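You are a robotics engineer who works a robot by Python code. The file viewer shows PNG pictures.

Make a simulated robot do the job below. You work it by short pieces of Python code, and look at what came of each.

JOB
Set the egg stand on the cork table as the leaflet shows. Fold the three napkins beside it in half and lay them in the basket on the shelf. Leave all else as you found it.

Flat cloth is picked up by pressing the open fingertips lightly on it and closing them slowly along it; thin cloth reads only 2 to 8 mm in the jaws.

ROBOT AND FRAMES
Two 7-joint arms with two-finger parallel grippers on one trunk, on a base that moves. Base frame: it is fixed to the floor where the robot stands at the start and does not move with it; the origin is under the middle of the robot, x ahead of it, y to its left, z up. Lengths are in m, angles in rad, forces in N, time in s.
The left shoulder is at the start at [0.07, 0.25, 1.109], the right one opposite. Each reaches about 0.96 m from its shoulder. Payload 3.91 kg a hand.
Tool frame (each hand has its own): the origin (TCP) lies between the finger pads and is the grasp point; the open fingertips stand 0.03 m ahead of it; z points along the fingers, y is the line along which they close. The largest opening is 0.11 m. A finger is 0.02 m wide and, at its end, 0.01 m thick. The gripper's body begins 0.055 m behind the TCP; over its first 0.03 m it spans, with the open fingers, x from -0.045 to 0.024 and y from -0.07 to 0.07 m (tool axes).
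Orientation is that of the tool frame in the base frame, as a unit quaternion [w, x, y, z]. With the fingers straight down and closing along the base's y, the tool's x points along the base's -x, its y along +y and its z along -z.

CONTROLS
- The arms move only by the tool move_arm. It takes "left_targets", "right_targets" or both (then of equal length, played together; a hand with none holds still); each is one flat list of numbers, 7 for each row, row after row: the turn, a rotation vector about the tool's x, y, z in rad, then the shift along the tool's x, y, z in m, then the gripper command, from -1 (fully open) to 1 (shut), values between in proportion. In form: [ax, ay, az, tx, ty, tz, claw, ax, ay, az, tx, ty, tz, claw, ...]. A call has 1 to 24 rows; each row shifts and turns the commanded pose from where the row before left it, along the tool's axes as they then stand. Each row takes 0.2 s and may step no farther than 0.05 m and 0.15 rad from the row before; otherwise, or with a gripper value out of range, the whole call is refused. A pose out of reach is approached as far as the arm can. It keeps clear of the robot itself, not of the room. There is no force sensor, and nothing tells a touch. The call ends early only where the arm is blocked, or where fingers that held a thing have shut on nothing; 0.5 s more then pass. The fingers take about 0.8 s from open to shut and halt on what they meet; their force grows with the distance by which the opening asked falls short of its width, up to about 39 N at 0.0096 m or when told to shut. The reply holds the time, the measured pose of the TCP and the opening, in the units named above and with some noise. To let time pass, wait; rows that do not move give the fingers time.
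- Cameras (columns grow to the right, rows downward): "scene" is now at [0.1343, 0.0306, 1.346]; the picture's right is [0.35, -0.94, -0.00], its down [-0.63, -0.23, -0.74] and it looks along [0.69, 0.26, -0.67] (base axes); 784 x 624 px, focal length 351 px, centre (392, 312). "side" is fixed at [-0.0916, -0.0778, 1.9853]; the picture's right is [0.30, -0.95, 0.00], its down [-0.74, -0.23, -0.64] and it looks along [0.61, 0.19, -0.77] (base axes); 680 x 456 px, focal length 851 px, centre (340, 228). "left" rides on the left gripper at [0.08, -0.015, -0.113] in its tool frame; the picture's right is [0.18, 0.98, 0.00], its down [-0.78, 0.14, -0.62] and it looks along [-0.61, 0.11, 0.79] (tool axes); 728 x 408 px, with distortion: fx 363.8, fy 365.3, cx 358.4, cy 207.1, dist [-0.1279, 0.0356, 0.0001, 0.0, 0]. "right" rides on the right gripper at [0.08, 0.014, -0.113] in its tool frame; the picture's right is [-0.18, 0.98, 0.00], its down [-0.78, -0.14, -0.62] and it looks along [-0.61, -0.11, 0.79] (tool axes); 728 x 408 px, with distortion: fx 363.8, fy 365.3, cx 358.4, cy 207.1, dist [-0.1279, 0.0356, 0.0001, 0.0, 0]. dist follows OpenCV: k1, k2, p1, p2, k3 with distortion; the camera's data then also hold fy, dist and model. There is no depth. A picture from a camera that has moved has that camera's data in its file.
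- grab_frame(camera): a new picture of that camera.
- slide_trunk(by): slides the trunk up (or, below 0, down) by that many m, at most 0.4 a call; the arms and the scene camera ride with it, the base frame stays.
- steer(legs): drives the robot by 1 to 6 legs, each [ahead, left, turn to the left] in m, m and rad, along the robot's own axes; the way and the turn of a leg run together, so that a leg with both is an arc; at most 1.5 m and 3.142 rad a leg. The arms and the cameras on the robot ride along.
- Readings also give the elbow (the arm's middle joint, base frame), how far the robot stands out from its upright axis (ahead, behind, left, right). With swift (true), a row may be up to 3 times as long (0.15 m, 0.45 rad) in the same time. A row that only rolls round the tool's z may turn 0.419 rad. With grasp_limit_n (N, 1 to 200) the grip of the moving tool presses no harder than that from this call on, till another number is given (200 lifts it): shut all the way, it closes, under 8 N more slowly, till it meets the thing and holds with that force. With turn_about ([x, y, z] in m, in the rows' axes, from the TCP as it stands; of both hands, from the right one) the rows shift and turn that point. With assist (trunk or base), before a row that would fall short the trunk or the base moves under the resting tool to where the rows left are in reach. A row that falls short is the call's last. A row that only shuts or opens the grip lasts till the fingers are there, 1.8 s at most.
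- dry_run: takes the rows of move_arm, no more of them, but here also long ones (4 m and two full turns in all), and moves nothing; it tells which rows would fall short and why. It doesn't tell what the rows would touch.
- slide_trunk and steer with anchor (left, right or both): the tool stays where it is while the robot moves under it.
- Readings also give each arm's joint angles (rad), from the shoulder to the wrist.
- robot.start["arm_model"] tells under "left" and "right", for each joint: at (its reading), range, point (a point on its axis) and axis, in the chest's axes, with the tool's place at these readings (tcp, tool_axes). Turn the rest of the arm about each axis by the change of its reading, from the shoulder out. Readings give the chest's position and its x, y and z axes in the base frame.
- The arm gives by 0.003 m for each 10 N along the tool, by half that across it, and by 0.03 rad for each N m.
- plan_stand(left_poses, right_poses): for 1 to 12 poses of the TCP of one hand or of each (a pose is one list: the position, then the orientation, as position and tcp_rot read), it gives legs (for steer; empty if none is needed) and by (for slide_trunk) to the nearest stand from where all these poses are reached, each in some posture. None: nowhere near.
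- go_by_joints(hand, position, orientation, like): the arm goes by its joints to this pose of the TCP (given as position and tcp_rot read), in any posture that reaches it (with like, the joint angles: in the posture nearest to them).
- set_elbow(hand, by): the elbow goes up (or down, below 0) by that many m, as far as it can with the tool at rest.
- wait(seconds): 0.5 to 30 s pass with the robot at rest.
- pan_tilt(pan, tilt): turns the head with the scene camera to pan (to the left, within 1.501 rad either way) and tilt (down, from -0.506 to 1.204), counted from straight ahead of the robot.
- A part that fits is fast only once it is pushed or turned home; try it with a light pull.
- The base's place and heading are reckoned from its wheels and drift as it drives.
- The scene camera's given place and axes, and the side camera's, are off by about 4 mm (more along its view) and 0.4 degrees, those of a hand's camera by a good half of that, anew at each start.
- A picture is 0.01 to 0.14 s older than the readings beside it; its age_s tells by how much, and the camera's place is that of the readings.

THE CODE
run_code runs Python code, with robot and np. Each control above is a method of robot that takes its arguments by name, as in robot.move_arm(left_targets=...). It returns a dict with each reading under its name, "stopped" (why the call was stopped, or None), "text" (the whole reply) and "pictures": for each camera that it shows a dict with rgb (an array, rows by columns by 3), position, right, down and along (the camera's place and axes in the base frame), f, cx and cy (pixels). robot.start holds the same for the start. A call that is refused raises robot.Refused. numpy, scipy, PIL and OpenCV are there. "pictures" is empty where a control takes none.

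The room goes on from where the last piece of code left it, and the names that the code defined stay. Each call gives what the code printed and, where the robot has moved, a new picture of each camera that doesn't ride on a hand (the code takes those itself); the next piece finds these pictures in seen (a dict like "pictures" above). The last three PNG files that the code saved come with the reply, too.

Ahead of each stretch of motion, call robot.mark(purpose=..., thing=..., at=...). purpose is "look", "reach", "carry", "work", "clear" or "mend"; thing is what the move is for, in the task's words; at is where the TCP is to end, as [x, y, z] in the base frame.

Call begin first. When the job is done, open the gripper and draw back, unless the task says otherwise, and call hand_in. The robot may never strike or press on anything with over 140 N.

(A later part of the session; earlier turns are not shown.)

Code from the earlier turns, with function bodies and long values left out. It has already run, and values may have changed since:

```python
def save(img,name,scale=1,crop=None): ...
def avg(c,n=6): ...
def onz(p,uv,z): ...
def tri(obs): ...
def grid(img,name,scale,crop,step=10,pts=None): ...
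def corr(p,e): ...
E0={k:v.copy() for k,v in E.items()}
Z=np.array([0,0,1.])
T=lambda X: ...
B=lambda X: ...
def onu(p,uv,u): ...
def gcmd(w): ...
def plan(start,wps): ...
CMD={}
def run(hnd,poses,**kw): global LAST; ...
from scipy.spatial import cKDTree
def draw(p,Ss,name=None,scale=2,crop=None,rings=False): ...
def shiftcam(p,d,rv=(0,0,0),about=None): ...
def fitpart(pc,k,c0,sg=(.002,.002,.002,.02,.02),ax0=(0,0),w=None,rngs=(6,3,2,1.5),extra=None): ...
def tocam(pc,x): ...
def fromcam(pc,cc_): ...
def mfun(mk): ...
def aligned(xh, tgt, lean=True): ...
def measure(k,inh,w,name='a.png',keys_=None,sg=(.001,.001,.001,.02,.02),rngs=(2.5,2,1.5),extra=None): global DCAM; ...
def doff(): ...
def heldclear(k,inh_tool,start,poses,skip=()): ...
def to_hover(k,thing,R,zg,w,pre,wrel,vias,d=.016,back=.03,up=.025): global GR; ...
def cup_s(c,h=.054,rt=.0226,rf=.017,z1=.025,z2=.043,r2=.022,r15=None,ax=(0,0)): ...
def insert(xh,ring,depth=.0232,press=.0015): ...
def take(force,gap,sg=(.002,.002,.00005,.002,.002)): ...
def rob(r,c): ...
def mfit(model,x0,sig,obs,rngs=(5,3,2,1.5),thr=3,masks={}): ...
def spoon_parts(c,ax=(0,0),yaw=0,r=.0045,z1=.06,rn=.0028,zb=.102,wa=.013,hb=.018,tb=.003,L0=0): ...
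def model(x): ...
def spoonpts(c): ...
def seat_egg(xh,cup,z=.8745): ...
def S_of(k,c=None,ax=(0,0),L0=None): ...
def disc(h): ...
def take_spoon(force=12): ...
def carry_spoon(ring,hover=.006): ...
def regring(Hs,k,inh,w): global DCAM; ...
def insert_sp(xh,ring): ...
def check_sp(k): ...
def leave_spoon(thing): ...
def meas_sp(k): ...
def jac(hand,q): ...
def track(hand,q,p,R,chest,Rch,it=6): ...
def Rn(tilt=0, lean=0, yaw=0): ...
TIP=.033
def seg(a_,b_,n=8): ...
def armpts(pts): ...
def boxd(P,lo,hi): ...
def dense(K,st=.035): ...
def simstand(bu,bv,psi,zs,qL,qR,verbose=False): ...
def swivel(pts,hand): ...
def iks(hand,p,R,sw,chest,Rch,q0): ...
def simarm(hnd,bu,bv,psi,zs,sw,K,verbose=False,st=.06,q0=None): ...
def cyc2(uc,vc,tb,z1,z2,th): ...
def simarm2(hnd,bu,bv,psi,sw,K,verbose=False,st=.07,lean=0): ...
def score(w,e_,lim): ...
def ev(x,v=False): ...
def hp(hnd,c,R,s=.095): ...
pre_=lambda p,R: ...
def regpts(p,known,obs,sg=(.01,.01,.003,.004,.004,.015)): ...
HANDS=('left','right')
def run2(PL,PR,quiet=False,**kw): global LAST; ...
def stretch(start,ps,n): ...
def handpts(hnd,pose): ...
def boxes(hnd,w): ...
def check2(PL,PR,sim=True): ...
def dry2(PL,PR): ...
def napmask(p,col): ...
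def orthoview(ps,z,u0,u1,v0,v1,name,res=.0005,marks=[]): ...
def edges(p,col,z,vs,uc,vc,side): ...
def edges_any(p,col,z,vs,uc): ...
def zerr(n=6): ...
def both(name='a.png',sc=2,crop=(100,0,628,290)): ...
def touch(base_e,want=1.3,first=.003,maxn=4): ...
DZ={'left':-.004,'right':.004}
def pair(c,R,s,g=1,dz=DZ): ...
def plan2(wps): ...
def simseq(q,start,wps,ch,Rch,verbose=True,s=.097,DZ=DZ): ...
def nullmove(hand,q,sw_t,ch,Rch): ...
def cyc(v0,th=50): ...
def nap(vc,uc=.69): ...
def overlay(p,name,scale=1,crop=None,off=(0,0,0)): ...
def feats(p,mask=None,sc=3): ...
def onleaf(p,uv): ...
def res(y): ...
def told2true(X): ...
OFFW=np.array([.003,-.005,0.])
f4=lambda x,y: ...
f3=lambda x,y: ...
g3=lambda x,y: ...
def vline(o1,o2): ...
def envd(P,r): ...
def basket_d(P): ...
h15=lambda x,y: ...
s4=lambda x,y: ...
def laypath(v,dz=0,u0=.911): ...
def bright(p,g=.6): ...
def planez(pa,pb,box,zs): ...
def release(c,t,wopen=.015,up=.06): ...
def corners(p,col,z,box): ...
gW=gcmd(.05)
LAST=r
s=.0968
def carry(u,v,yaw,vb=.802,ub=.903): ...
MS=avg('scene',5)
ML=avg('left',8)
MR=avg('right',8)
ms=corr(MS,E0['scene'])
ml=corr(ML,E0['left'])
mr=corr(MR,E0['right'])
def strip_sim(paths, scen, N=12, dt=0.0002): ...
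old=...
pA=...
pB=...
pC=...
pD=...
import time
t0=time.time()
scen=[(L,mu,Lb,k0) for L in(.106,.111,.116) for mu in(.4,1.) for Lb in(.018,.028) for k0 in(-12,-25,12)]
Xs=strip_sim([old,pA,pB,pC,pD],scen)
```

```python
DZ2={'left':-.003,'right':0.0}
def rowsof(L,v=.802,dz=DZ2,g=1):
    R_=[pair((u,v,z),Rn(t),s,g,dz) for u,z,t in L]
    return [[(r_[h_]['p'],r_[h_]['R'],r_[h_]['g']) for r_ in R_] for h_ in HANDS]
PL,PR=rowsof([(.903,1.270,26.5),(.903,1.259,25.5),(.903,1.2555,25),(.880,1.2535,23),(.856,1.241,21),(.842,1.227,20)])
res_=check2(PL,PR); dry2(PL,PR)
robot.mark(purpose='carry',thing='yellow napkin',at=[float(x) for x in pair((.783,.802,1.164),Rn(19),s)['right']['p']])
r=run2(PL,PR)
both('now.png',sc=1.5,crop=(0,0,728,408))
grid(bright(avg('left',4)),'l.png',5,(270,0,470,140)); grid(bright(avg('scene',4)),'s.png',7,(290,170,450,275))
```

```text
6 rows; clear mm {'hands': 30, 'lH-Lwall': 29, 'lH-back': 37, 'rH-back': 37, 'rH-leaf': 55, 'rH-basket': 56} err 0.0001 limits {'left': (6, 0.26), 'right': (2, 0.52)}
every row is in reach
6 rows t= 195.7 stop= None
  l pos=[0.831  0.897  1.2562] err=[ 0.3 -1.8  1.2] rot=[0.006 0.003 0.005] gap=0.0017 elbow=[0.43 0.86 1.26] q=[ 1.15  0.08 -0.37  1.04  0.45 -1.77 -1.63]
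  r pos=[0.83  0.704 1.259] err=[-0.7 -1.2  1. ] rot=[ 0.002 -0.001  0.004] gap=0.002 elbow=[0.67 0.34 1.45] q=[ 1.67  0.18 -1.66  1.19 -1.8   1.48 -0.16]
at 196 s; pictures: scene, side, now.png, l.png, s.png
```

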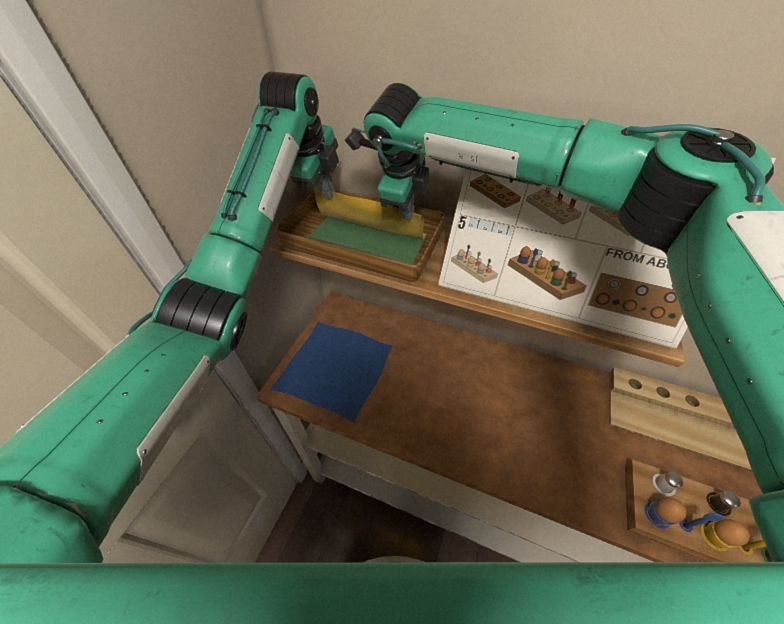

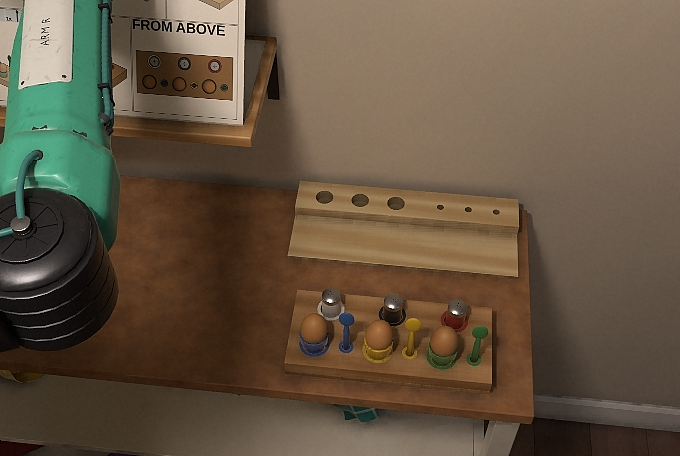

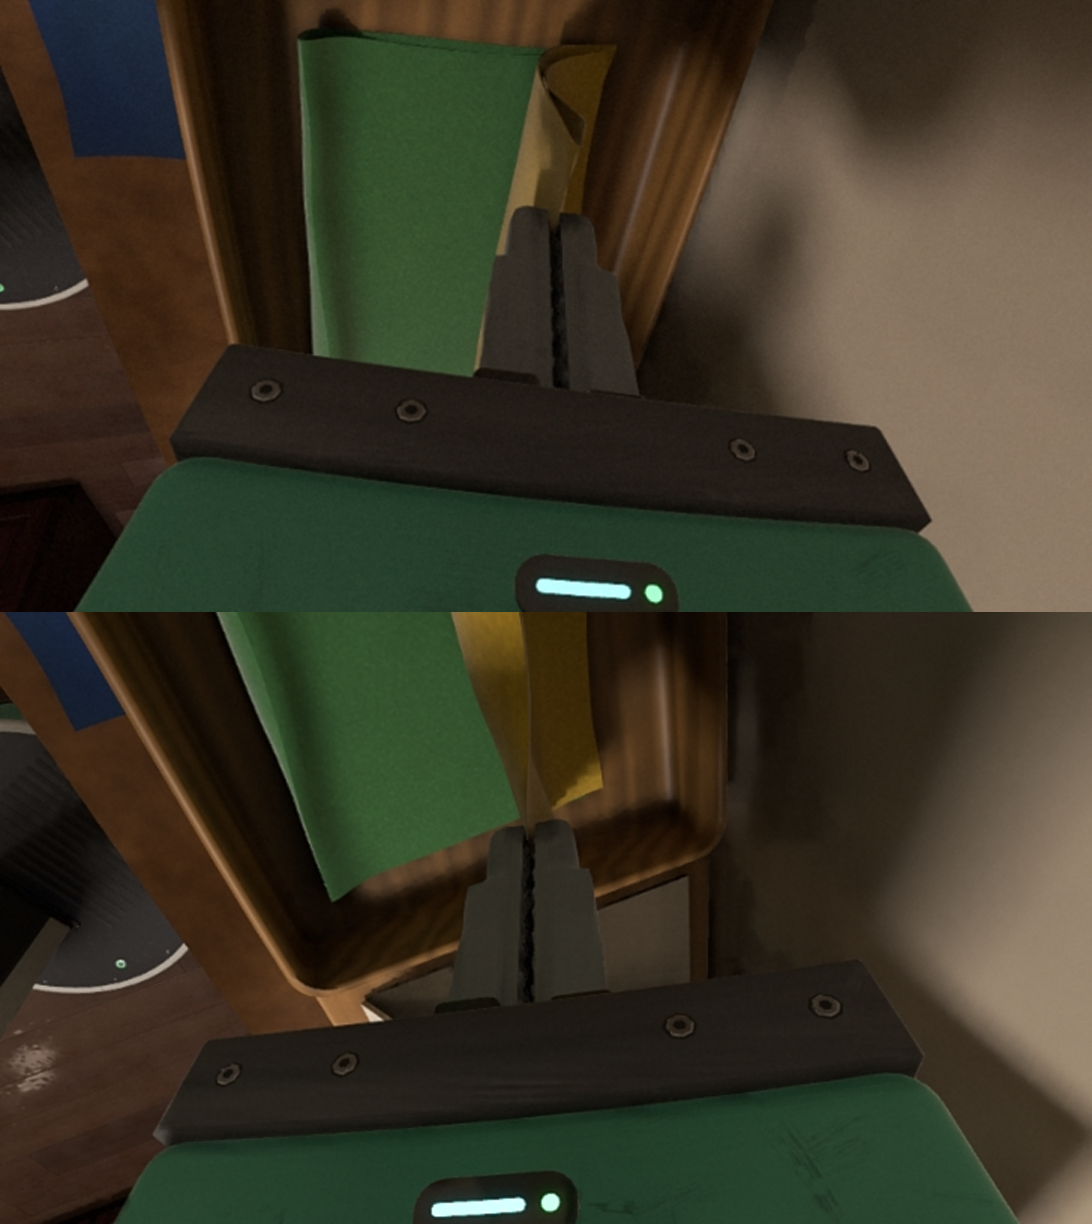

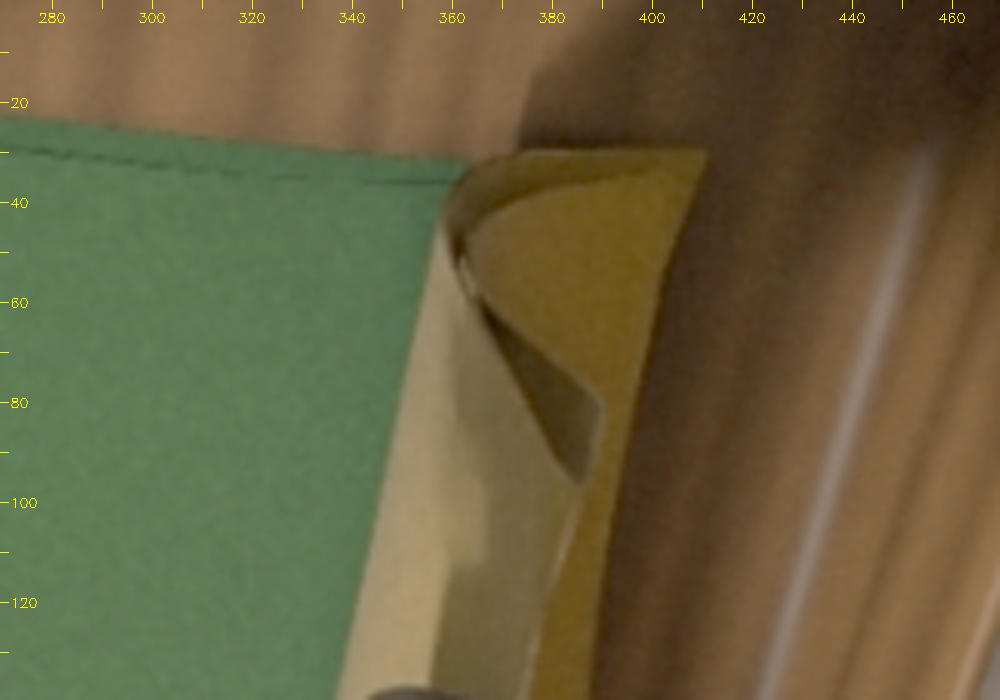

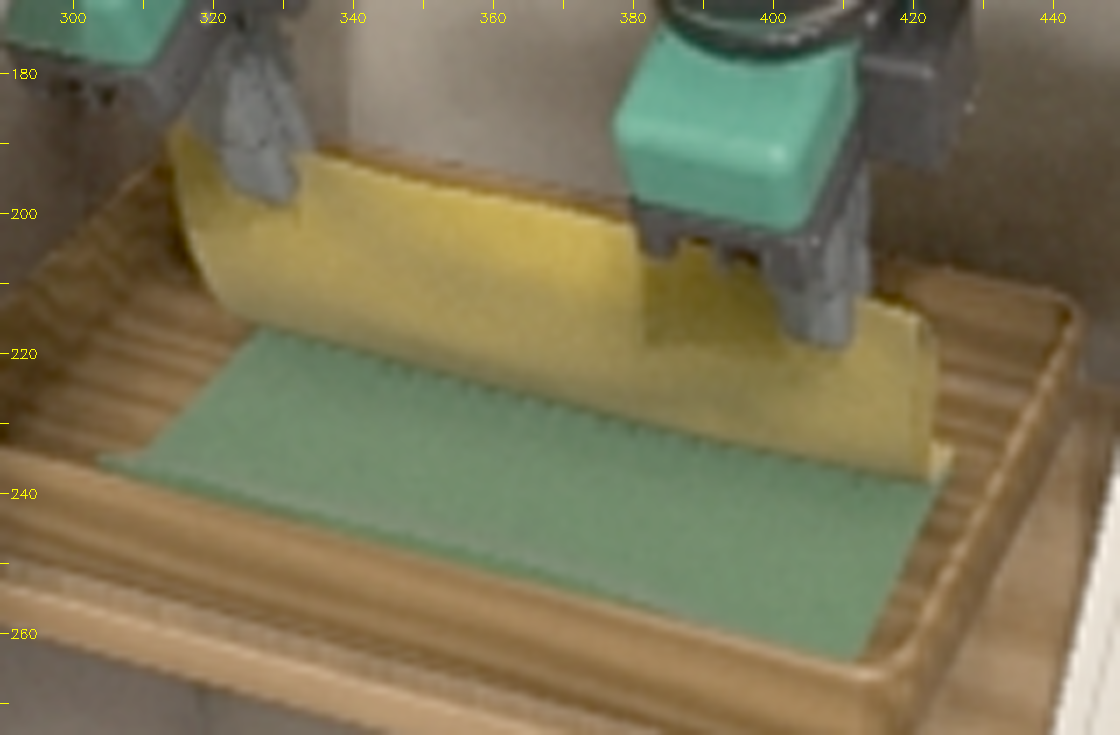

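```python
DZ3={'left':-.004,'right':.002}
PL,PR=rowsof([(.834,1.218,20),(.821,1.203,20),(.809,1.189,19.5),(.798,1.177,19),(.790,1.169,19),(.785,1.165,19)],dz=DZ3)
check2(PL,PR); r=run2(PL,PR)
both('pre.png',sc=1.5,crop=(0,0,728,408))
def letgo(u,z,v=.802,dz=DZ3,w=.015):
    g=gcmd(w); L=[((u,v,z),19),((u,v,z+.006),19),((u,v,z+.018),20),((u-.001,v-.001,z+.036),23),((u-.005,v-.003,z+.054),27)]
    R_=[pair(c,Rn(t),s,g,dz) for c,t in L]
    return [[(r_[h_]['p'],r_[h_]['R'],r_[h_]['g']) for r_ in R_] for h_ in HANDS]
PL,PR=letgo(.785,1.165); check2(PL,PR)
robot.mark(purpose='clear',thing='yellow napkin',at=[float(x) for x in PR[-1][0]])
r=run2(PL,PR)
both('now.png',sc=1.5,crop=(0,0,728,408))
p=avg('scene',3); save(bright(p,.75),'sc.png',4,(260,130,500,320))
```

```text
6 rows; clear mm {'hands': 30, 'lH-Lwall': 29, 'lH-shelf': 19, 'lH-basket': 12, 'rH-shelf': 25, 'rH-leaf': 55, 'rH-basket': 12} err 0.0003 limits {'left': (6, 0.21), 'right': (6, 0.53)}
6 rows t= 197.5 stop= None
  l pos=[0.7745 0.8973 1.1935] err=[ 0.2 -1.5  1.3] rot=[-0.002  0.005  0.004] gap=0.0017 elbow=[0.39 0.88 1.19] q=[ 0.95  0.15 -0.36  1.29  0.46 -1.81 -1.59]
  r pos=[0.7734 0.7037 1.199 ] err=[-0.9 -1.5  0.8] rot=[0.001 0.005 0.002] gap=0.002 elbow=[0.68 0.33 1.42] q=[ 1.61  0.2  -1.69  1.36 -1.85  1.46  0.01]
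5 rows; clear mm {'hands': 30, 'lH-Lwall': 29, 'lH-shelf': 17, 'lH-basket': 5, 'rH-shelf': 23, 'rH-leaf': 55, 'rH-basket': 5} err 0.0001 limits {'left': (6, 0.19), 'right': (6, 0.5)}
5 rows t= 199.4 stop= None
  l pos=[0.7656 0.8944 1.2459] err=[ 0.6 -1.4  1.5] rot=[0.003 0.004 0.007] gap=0.0148 elbow=[0.38 0.88 1.19] q=[ 0.94  0.17 -0.33  1.44  0.48 -1.81 -1.56]
  r pos=[0.7647 0.7014 1.2511] err=[-0.3 -0.8  0.7] rot=[-0.     0.005  0.003] gap=0.0148 elbow=[0.68 0.33 1.45] q=[ 1.7   0.21 -1.7   1.46 -1.91  1.52  0.09]
at 199 s; pictures: scene, side, pre.png, now.png, sc.png
```

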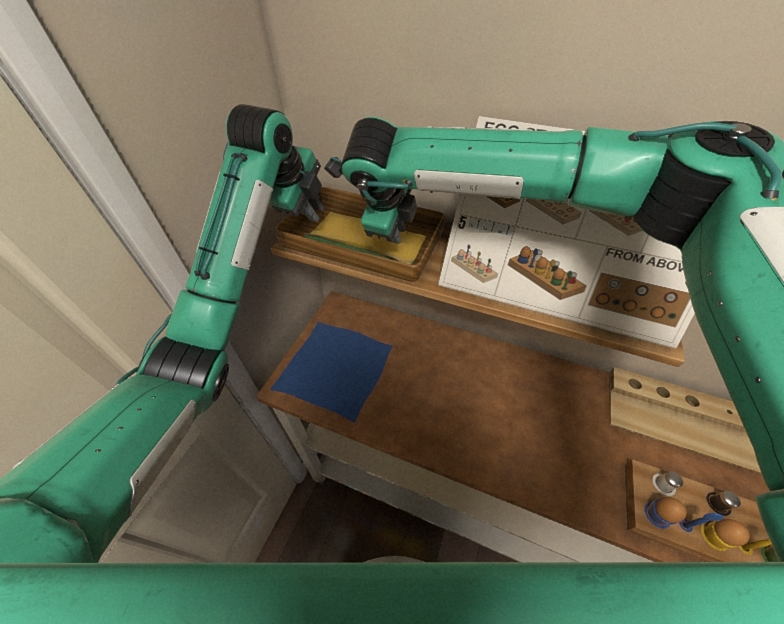

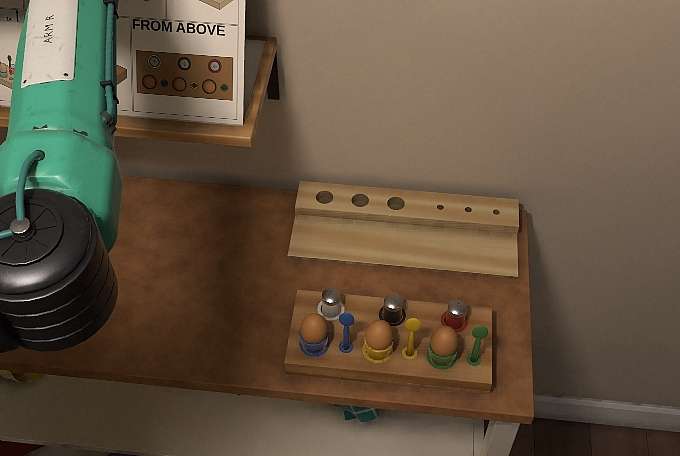

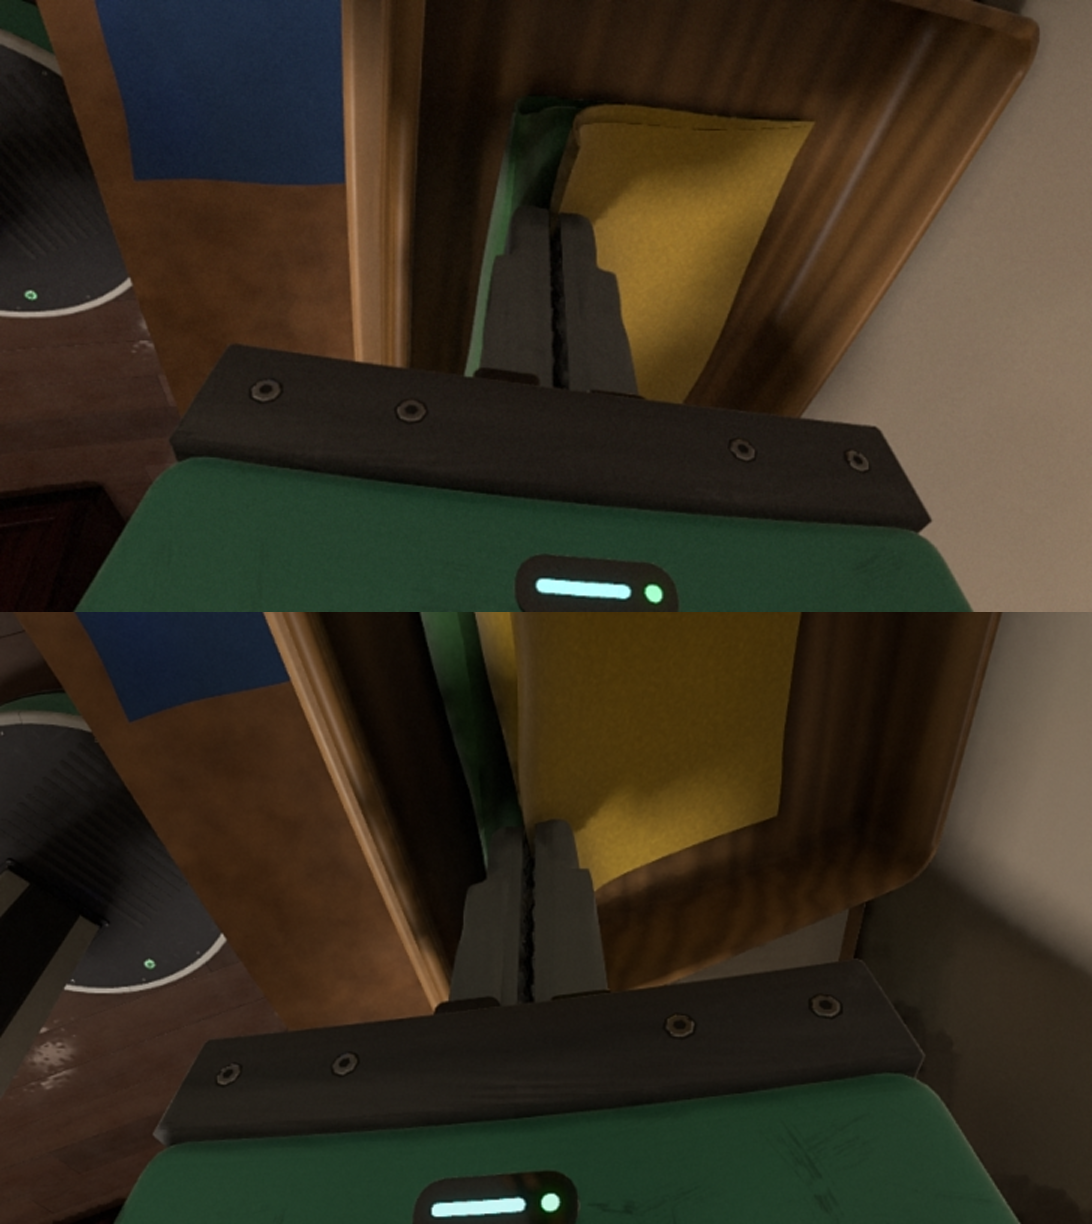

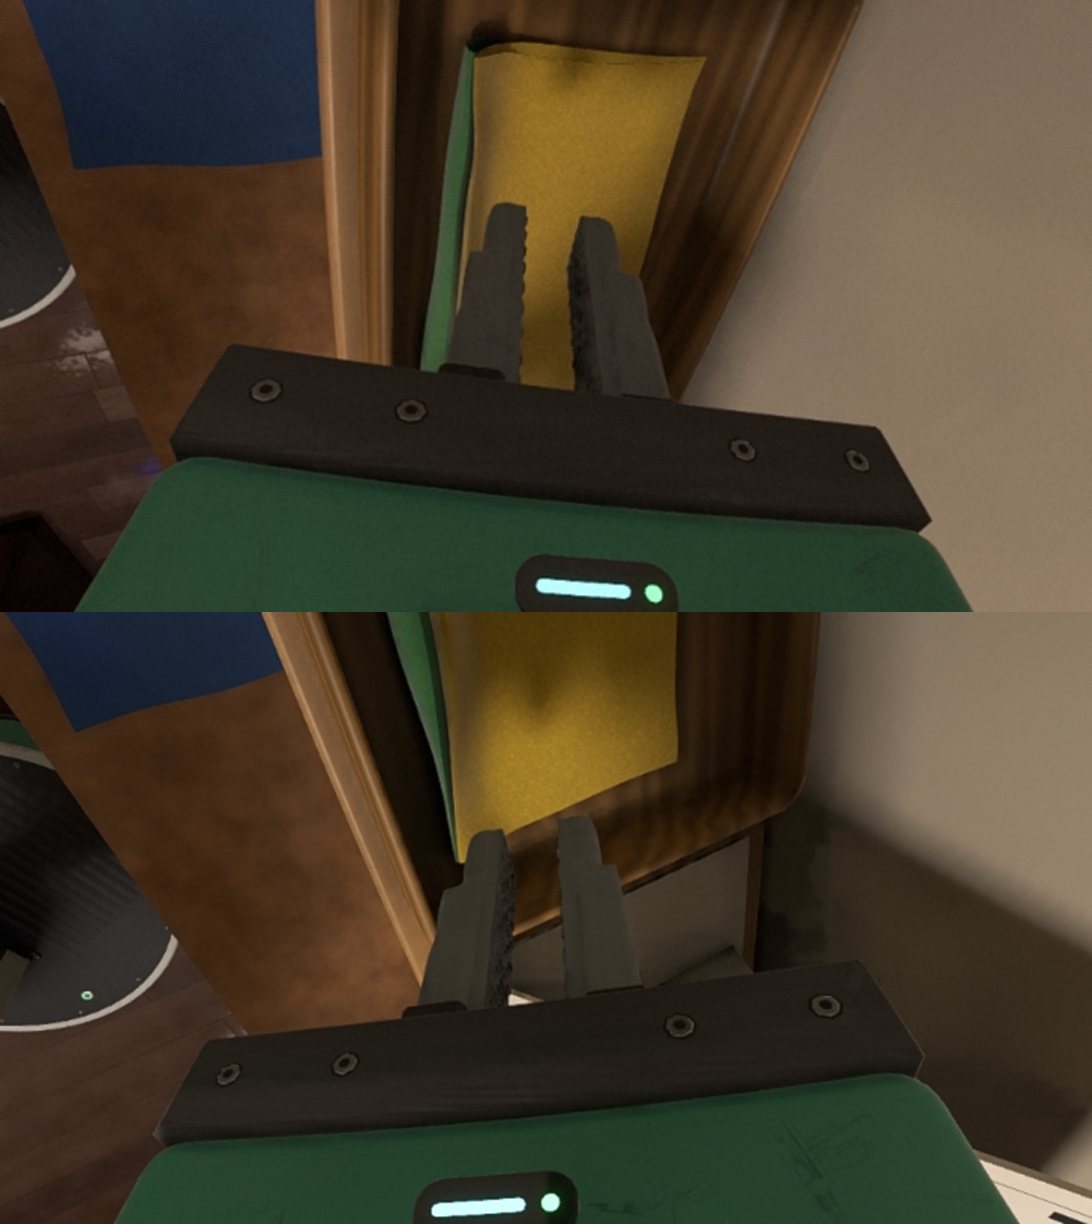

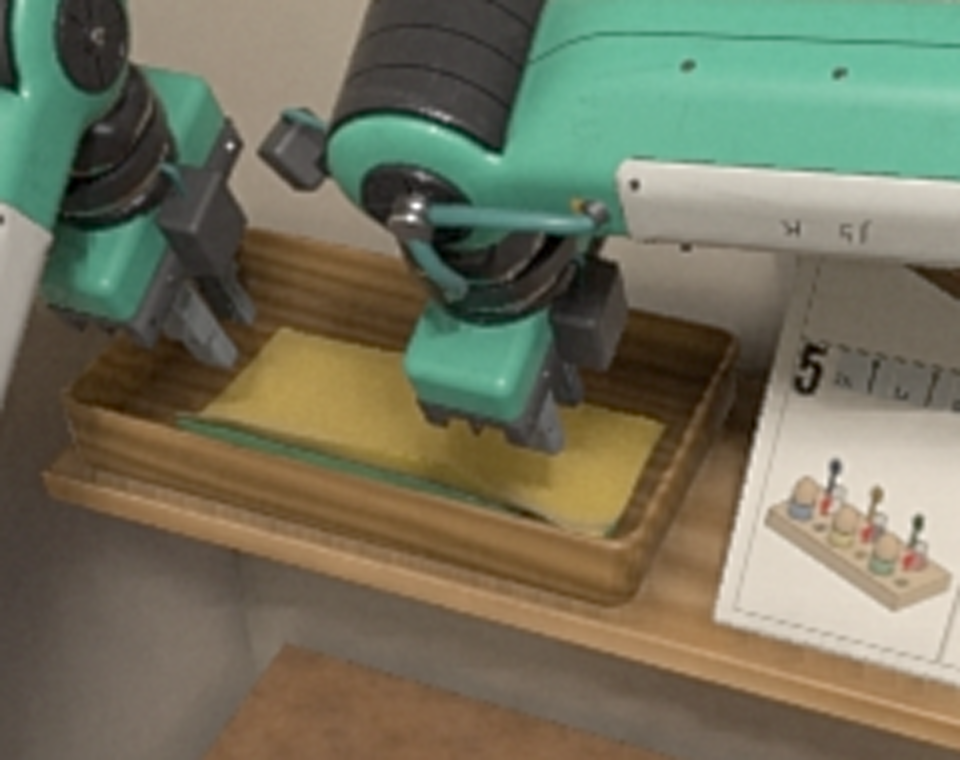

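```python
def one(h_,c,R,g): return dict(p=B(np.array(c,float))-R[:,2]*TIP+Z*DZ[h_],R=R,g=g)
def two(cl,tl,cr,tr,gl,gr): return {'left':one('left',cl,Rn(tl),gl),'right':one('right',cr,Rn(tr),gr)}
def plan_sync(wps):
    # both hands pass their waypoints together
    st_={h_:CMD[h_] for h_ in HANDS}; P={h_:plan(st_[h_],[dict(w[0][h_],v=w[1],r=w[2]) for w in wps]) for h_ in HANDS}
    n=max(len(P[h_]) for h_ in HANDS); return [stretch(CMD[h_],P[h_],n) for h_ in HANDS]
g3_=gcmd(.03)
W1=[(two((.705,.865,1.21),42,(.70,.675,1.21),42,g3_,g3_),.04,.05),(two((.665,.872,1.08),32,(.655,.68,1.03),28,gW,gW),.045,.06),(two((.66,.88,1.02),26,(.652,.715,.92),12,gW,gW),.04,.04),(two((.658,.885,.97),22,(.664,.76,.86),2,gW,gW),.03,.02)]
PL,PR=plan_sync(W1); check2(PL,PR); dry2(PL,PR)
sv=dict(CMD)
Wd=[(two((.658,.885,.97),22,(.687,.76,.805),0,gW,gW),.015,.02)]
A_,B_=plan_sync(W1+Wd); A_=PL+[PL[-1]]*4; B_=PR+plan(PR[-1],[dict(Wd[0][0]['right'],v=.02)])[:4]; check2(A_[:len(B_)],B_)
for a,b in zip(PL,PR):
    print(T(a[0]),T(b[0]),round(cKDTree(handpts('left',a)).query(handpts('right',b))[0].min(),3))
q=np.array(LAST['right_joint angles']); ch=np.array(LAST['chest position']); Rch=np.array(LAST['chest axes']).T
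for ps in B_+plan(B_[-1],[dict(one('right',(.687,.705,.80),Rn(0),1),v=.02)]):
    q,e_,pts=track('right',q,ps[0],ps[1],ch,Rch); A,r_=armpts(pts); d=envd(A[:-1]+OFFW,r_[:-1])
    print(np.round(T(ps[0]),3),round(swivel(pts,'right')),np.round(T(pts[3]),3),round(d['shelf']*1000),round(d['leaf']*1000),np.round(q,2))
```

```text
13 rows; clear mm {'hands': 2, 'lH-Lwall': 37, 'lH-frame': 24, 'lH-shelf': 30, 'lH-basket': 17, 'rH-shelf': 34, 'rH-basket': 23, 'rA-shelf': 30} err 0.0001 limits {'left': (6, 0.22), 'right': (2, 0.31)}
every row is in reach
17 rows; clear mm {'hands': 2, 'lH-Lwall': 37, 'lH-frame': 24, 'lH-shelf': 30, 'lH-basket': 17, 'rH-shelf': 22, 'rH-table': 20, 'rH-basket': 23, 'rA-shelf': 27, 'rA-leaf': 59} err 0.0002 limits {'left': (6, 0.22), 'right': (2, 0.21)}
[0.7522 0.891  1.2422] [0.7471 0.6966 1.248 ] 0.031
[0.7305 0.8829 1.2383] [0.7112 0.6855 1.2424] 0.033
[0.7067 0.8746 1.2304] [0.6815 0.6777 1.2235] 0.034
[0.6862 0.8687 1.2162] [0.666  0.6765 1.1843] 0.028
[0.6725 0.8678 1.1888] [0.6569 0.6777 1.1426] 0.027
[0.663  0.8689 1.1594] [0.6481 0.6793 1.1009] 0.027
[0.6552 0.8708 1.1293] [0.6429 0.6847 1.0595] 0.023
[0.649  0.8731 1.0997] [0.6419 0.6935 1.0226] 0.017
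[0.6466 0.8764 1.0723] [0.6436 0.7052 0.9865] 0.01
[0.6459 0.8796 1.0469] [0.6476 0.7199 0.9537] 0.006
[0.6456 0.8821 1.0244] [0.653  0.7349 0.9301] 0.002
[0.6456 0.8839 1.0069] [0.6596 0.7516 0.908 ] 0.004
[0.6456 0.885  0.9966] [0.6628 0.76   0.897 ] 0.004
[0.747 0.697 1.248] 100 [0.679 0.329 1.455] 234 143 [ 1.7   0.2  -1.72  1.53 -1.96  1.53  0.17]
[0.711 0.685 1.242] 103 [0.678 0.329 1.461] 238 147 [ 1.72  0.2  -1.77  1.68 -2.05  1.58  0.33]
[0.682 0.678 1.224] 105 [0.676 0.339 1.457] 233 147 [ 1.71  0.18 -1.83  1.78 -2.14  1.63  0.46]
[0.666 0.677 1.184] 103 [0.677 0.342 1.432] 210 134 [ 1.65  0.17 -1.84  1.79 -2.14  1.6   0.49]
[0.657 0.678 1.143] 102 [0.677 0.346 1.406] 183 122 [ 1.58  0.16 -1.87  1.76 -2.16  1.56  0.51]
[0.648 0.679 1.101] 101 [0.675 0.35  1.379] 157 111 [ 1.52  0.15 -1.89  1.73 -2.17  1.51  0.51]
[0.643 0.685 1.059] 99 [0.671 0.355 1.352] 132 102 [ 1.45  0.13 -1.9   1.66 -2.17  1.45  0.49]
[0.642 0.694 1.023] 98 [0.665 0.359 1.327] 108 95 [ 1.39  0.12 -1.9   1.57 -2.13  1.37  0.43]
[0.644 0.705 0.987] 96 [0.656 0.366 1.303] 85 91 [ 1.32  0.1  -1.89  1.45 -2.08  1.3   0.34]
[0.648 0.72  0.954] 94 [0.644 0.379 1.28 ] 63 79 [ 1.26  0.06 -1.87  1.3  -2.01  1.23  0.23]
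[0.653 0.735 0.93 ] 92 [0.631 0.394 1.263] 49 68 [ 1.22  0.01 -1.85  1.16 -1.95  1.19  0.12]
[0.66  0.752 0.908] 90 [0.613 0.414 1.246] 36 61 [ 1.17 -0.05 -1.82  0.99 -1.88  1.17 -0.01]
[0.663 0.76  0.897] 89 [0.602 0.426 1.238] 30 60 [ 1.14 -0.09 -1.81  0.88 -1.84  1.16 -0.09]
[0.666 0.76  0.89 ] 89 [0.598 0.429 1.234] 29 60 [ 1.13 -0.1  -1.81  0.85 -1.83  1.15 -0.11]
[0.672 0.76  0.876] 88 [0.589 0.435 1.226] 27 59 [ 1.11 -0.13 -1.8   0.77 -1.82  1.13 -0.17]
[0.678 0.76  0.863] 88 [0.579 0.443 1.219] 28 61 [ 1.08 -0.16 -1.79  0.68 -1.81  1.11 -0.23]
[0.684 0.76  0.849] 87 [0.566 0.454 1.211] 32 65 [ 1.05 -0.19 -1.78  0.58 -1.79  1.1  -0.3 ]
[0.684 0.751 0.847] 87 [0.574 0.443 1.211] 30 60 [ 1.06 -0.16 -1.79  0.63 -1.8   1.09 -0.28]
[0.685 0.732 0.843] 88 [0.587 0.422 1.209] 27 54 [ 1.06 -0.1  -1.8   0.72 -1.81  1.09 -0.24]
[0.686 0.714 0.839] 89 [0.598 0.402 1.209] 25 49 [ 1.06 -0.04 -1.81  0.8  -1.82  1.08 -0.22]
[0.687 0.705 0.837] 90 [0.603 0.393 1.208] 24 48 [ 1.06 -0.02 -1.81  0.83 -1.83  1.07 -0.2 ]
at 199 s; pictures: scene, side
```

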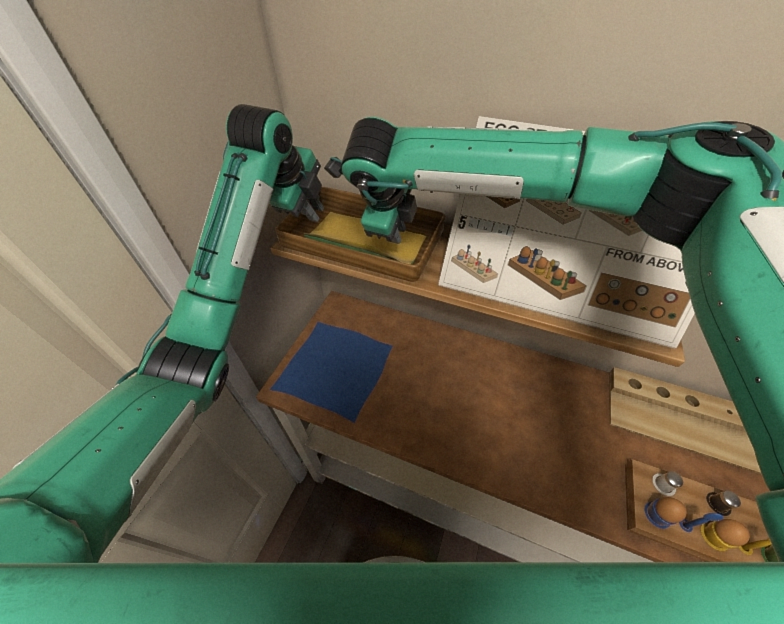

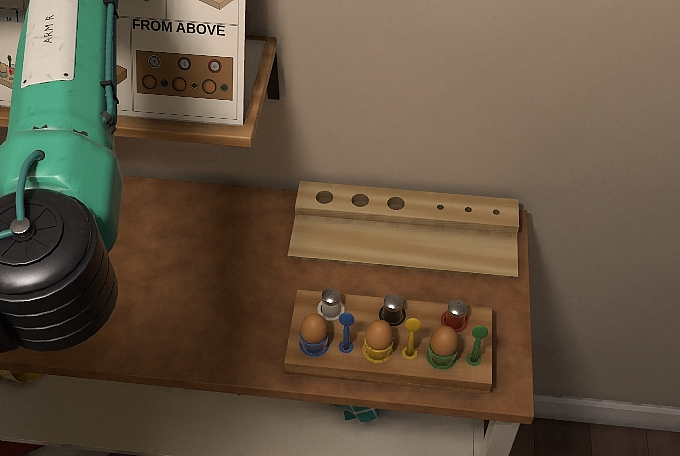

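```python
PL=plan(CMD['left'],[dict(one('left',(.70,.875,1.21),Rn(40),g3_),v=.03,r=.04),dict(one('left',(.665,.885,1.10),Rn(32),gW),v=.018)])
PR=plan(CMD['right'],[dict(one('right',(.70,.68,1.21),Rn(42),g3_),v=.04,r=.05),dict(one('right',(.655,.69,1.03),Rn(28),gW),v=.045,r=.06),dict(one('right',(.652,.73,.92),Rn(12),gW),v=.04,r=.04),dict(one('right',(.665,.759,.86),Rn(2),gW),v=.03)])
print(len(PL),len(PR)); PL=stretch(CMD['left'],PL,len(PR))
res_=check2(PL,PR); dry2(PL,PR)
for a,b in zip(PL,PR):
    print(T(a[0]),T(b[0]),round(cKDTree(handpts('left',a)).query(handpts('right',b))[0].min(),3))
```

```text
10 13
13 rows; clear mm {'hands': 20, 'lH-Lwall': 35, 'lH-frame': 24, 'lH-shelf': 34, 'lH-basket': 16, 'lA-handle': 60, 'rH-shelf': 33, 'rH-basket': 23, 'rA-shelf': 29, 'rA-leaf': 59} err 0.0002 limits {'left': (6, 0.22), 'right': (2, 0.31)}
every row is in reach
[0.7541 0.8932 1.2427] [0.7471 0.6976 1.248 ] 0.032
[0.7356 0.8887 1.2399] [0.7115 0.6886 1.2425] 0.036
[0.7141 0.8837 1.2355] [0.6823 0.6828 1.2246] 0.037
[0.6938 0.8794 1.2288] [0.6665 0.683  1.1864] 0.033
[0.681  0.8779 1.2176] [0.6576 0.6853 1.1456] 0.03
[0.6732 0.8779 1.2059] [0.6488 0.6879 1.1047] 0.027
[0.668  0.8786 1.1935] [0.6433 0.6942 1.0638] 0.022
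[0.664  0.8797 1.1805] [0.6418 0.7037 1.0279] 0.022
[0.6602 0.8809 1.1675] [0.6432 0.7163 0.9929] 0.037
[0.6564 0.8822 1.1545] [0.6468 0.7299 0.9585] 0.024
[0.6526 0.8834 1.1415] [0.6525 0.7413 0.9332] 0.02
[0.6494 0.8844 1.1305] [0.66   0.7531 0.909 ] 0.026
[0.6475 0.885  1.124 ] [0.6638 0.759  0.897 ] 0.033
at 199 s; pictures: scene, side
```

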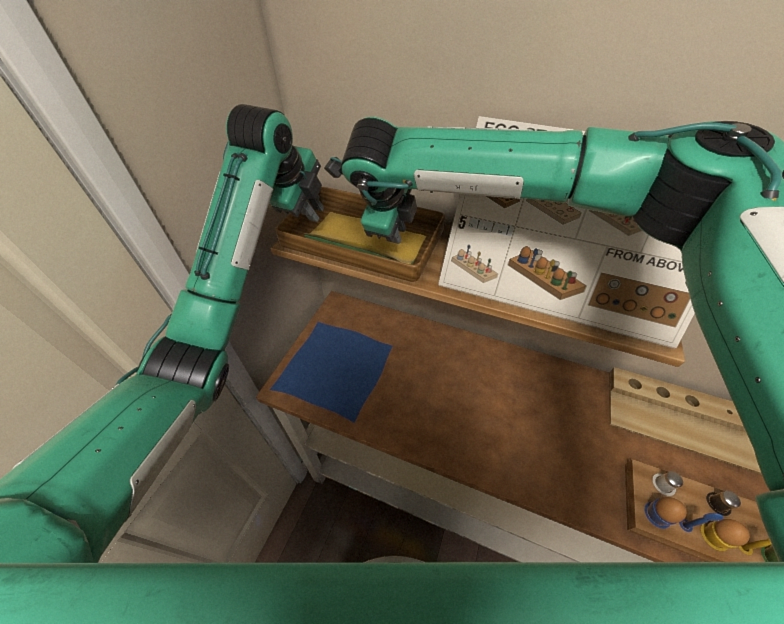

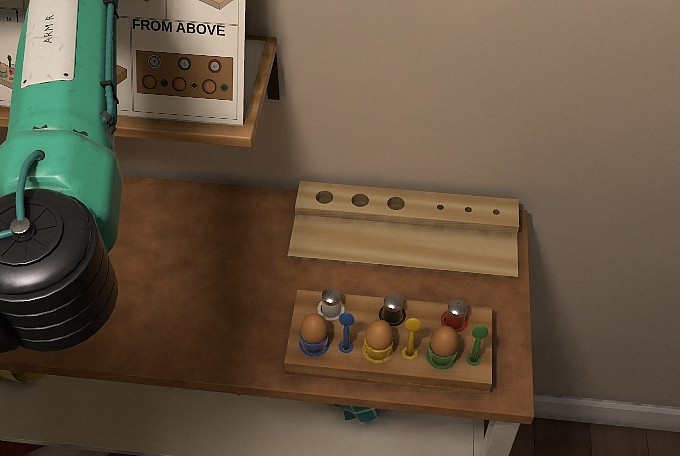

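```python
PL=plan(CMD['left'],[dict(one('left',(.71,.883,1.213),Rn(38),g3_),v=.025,r=.03),dict(one('left',(.675,.883,1.15),Rn(34),gW),v=.012)])
PR=plan(CMD['right'],[dict(one('right',(.70,.675,1.21),Rn(42),g3_),v=.04,r=.05),dict(one('right',(.655,.68,1.03),Rn(28),gW),v=.045,r=.06),dict(one('right',(.652,.715,.915),Rn(12),gW),v=.04,r=.04),dict(one('right',(.665,.759,.855),Rn(2),gW),v=.03)])
PL=stretch(CMD['left'],PL,len(PR))
res_=check2(PL,PR); assert res_['hands']>.025 and res_['lH-basket']>.012
robot.mark(purpose='reach',thing='blue napkin',at=[float(x) for x in B(np.array([.685,.759,.835]))])
r=run2(PL,PR); print(zerr())
both('now.png',sc=1.5,crop=(0,0,728,408))
BR1=corr(avg('right',4),E0['right'])
edges(BR1,'blue',.7995,(.74,.759,.775,.79),.69,.85,-1)
orthoview([bright(BR1,.7)],.7995,.52,.86,.66,.9,'o2.png',res=.0006)
```

```text
13 rows; clear mm {'hands': 34, 'lH-Lwall': 34, 'lH-frame': 23, 'lH-shelf': 41, 'lH-basket': 16, 'lA-handle': 58, 'rH-shelf': 33, 'rH-basket': 23, 'rA-shelf': 30} err 0.0001 limits {'left': (6, 0.21), 'right': (2, 0.3)}
13 rows t= 203.0 stop= None
  l pos=[0.6575 0.8811 1.1755] err=[ 1.  -1.9  2.1] rot=[-0.001  0.002  0.009] gap=0.0498 elbow=[0.27 0.88 1.09] q=[ 0.57  0.28 -0.25  1.88  0.48 -1.74 -1.53]
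  r pos=[0.6632 0.7583 0.8931] err=[-0.7 -0.7  1.1] rot=[-0.003  0.004 -0.005] gap=0.0498 elbow=[0.6  0.42 1.24] q=[ 1.14 -0.08 -1.8   0.9  -1.85  1.16 -0.08]
{'left': array([ 1.0179, -0.9132,  1.9992]), 'right': array([ 0.051 , -0.4092,  0.8975])}
[[0.74   0.56   0.808  0.248  0.684 ]
 [0.759  0.5625 0.8075 0.245  0.685 ]
 [0.775  0.5635 0.8085 0.245  0.686 ]
 [0.79   0.5645 0.8095 0.245  0.687 ]] side [0.735  0.722  0.7185 0.719  0.7235]
at 203 s; pictures: scene, side, now.png, o2.png
```

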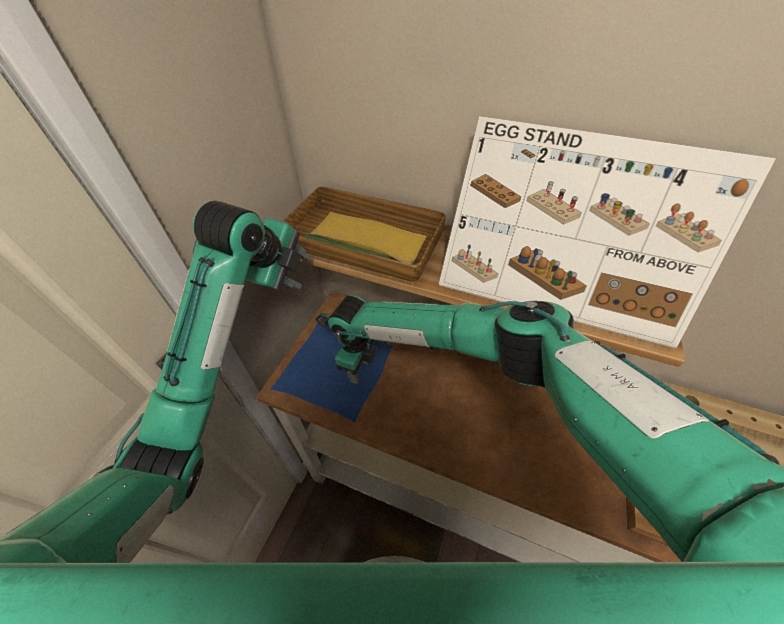

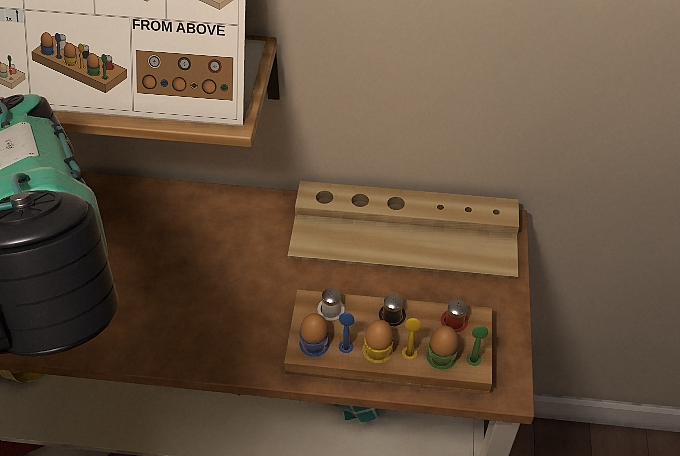

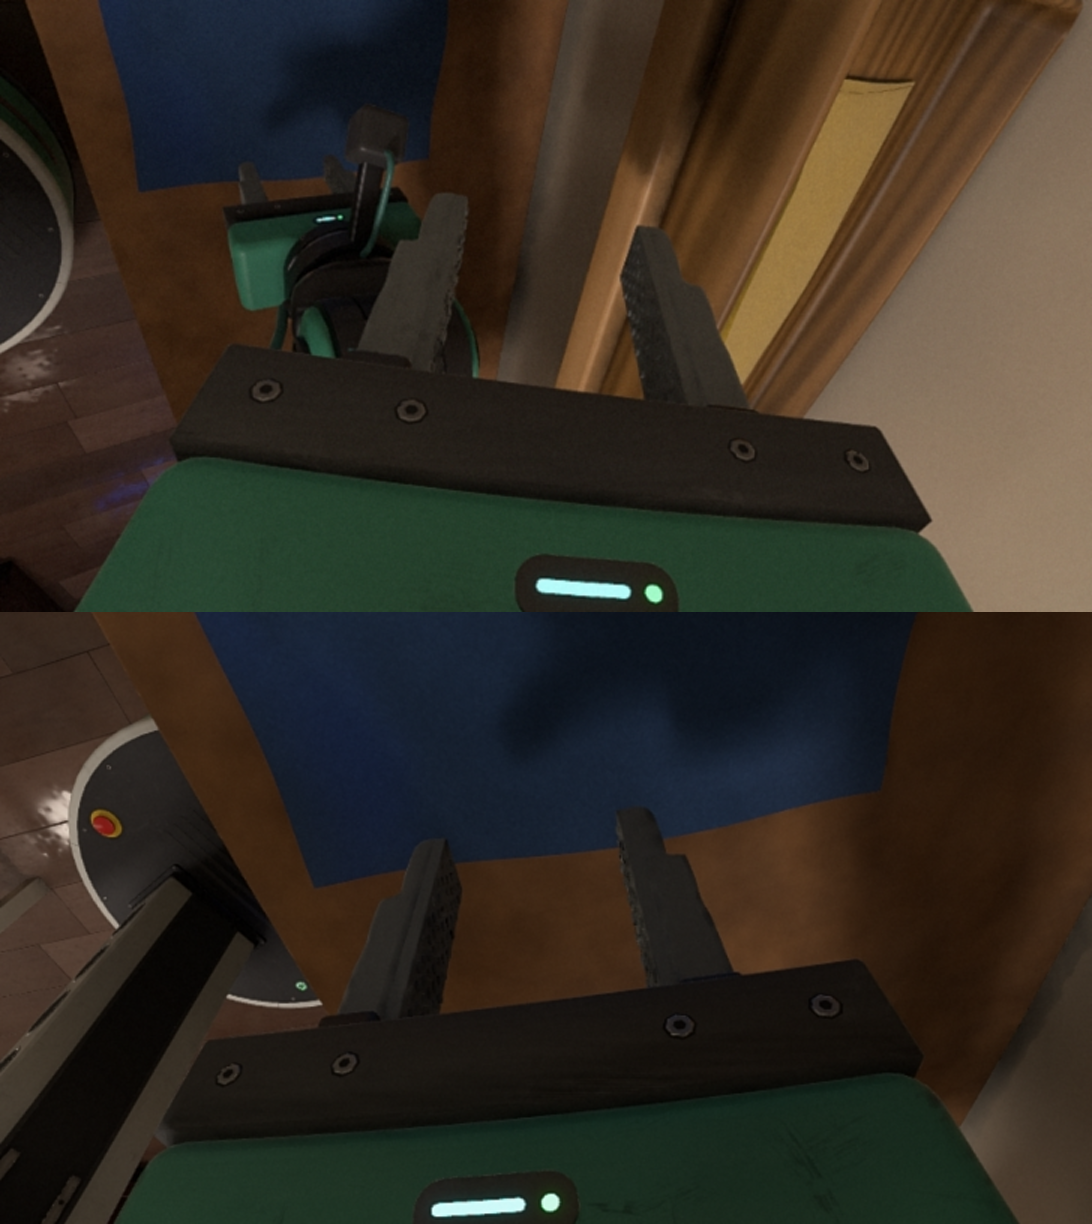

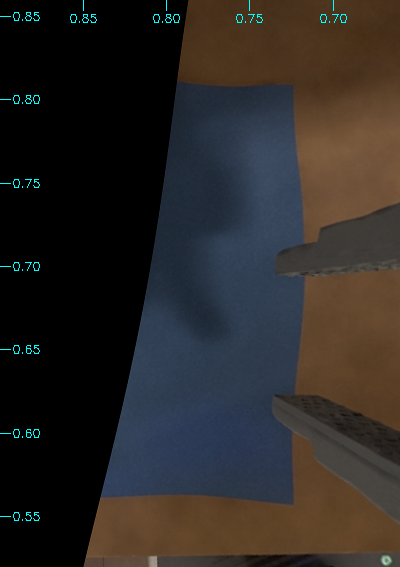

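```python
tg=B(np.array([.6857,.752,.838]))
PR=plan(CMD['right'],[dict(p=tg+Z*.012,R=Rn(0),g=gW,v=.02,r=.008),dict(p=tg,v=.012)])
res_=check2([CMD['left']]*len(PR),PR); assert res_['rA-shelf']>.015 and res_['rH-shelf']>.015
r=run('right',PR); e=zerr(8); print(e); base_e={h_:e[h_][2] for h_ in HANDS}
edges(corr(avg('right',4),E0['right']),'blue',.799,(.735,.752,.77,.79),.69,.85,-1)
both('now.png')
```

```text
5 rows; clear mm {'lH-Lwall': 45, 'lH-frame': 26, 'lH-shelf': 41, 'lH-basket': 38, 'rH-shelf': 20, 'rH-table': 9, 'rH-basket': 36, 'rA-shelf': 26, 'rA-leaf': 58} err 0.0001 limits {'left': (6, 0.28), 'right': (2, 0.22)}
right 5 rows t=205.0 pos(T)=[0.6839 0.7511 0.8392] err mm=[-1.8 -0.9  1.2] rot=[0.    0.003 0.005] gap=0.0498 stop=None q=[1.045, -0.161, -1.78, 0.616, -1.803, 1.087, -0.297]
{'left': array([ 1.0163, -1.0231,  2.0252]), 'right': array([-1.0761, -0.4633,  0.954 ])}
[[0.735  0.5595 0.809  0.2495 0.6842]
 [0.752  0.5615 0.8085 0.247  0.685 ]
 [0.77   0.563  0.808  0.245  0.6855]
 [0.79   0.564  0.8105 0.2465 0.6872]] side [0.725  0.756  0.718  0.7365 0.7225]
at 205 s; pictures: scene, side, now.png
```

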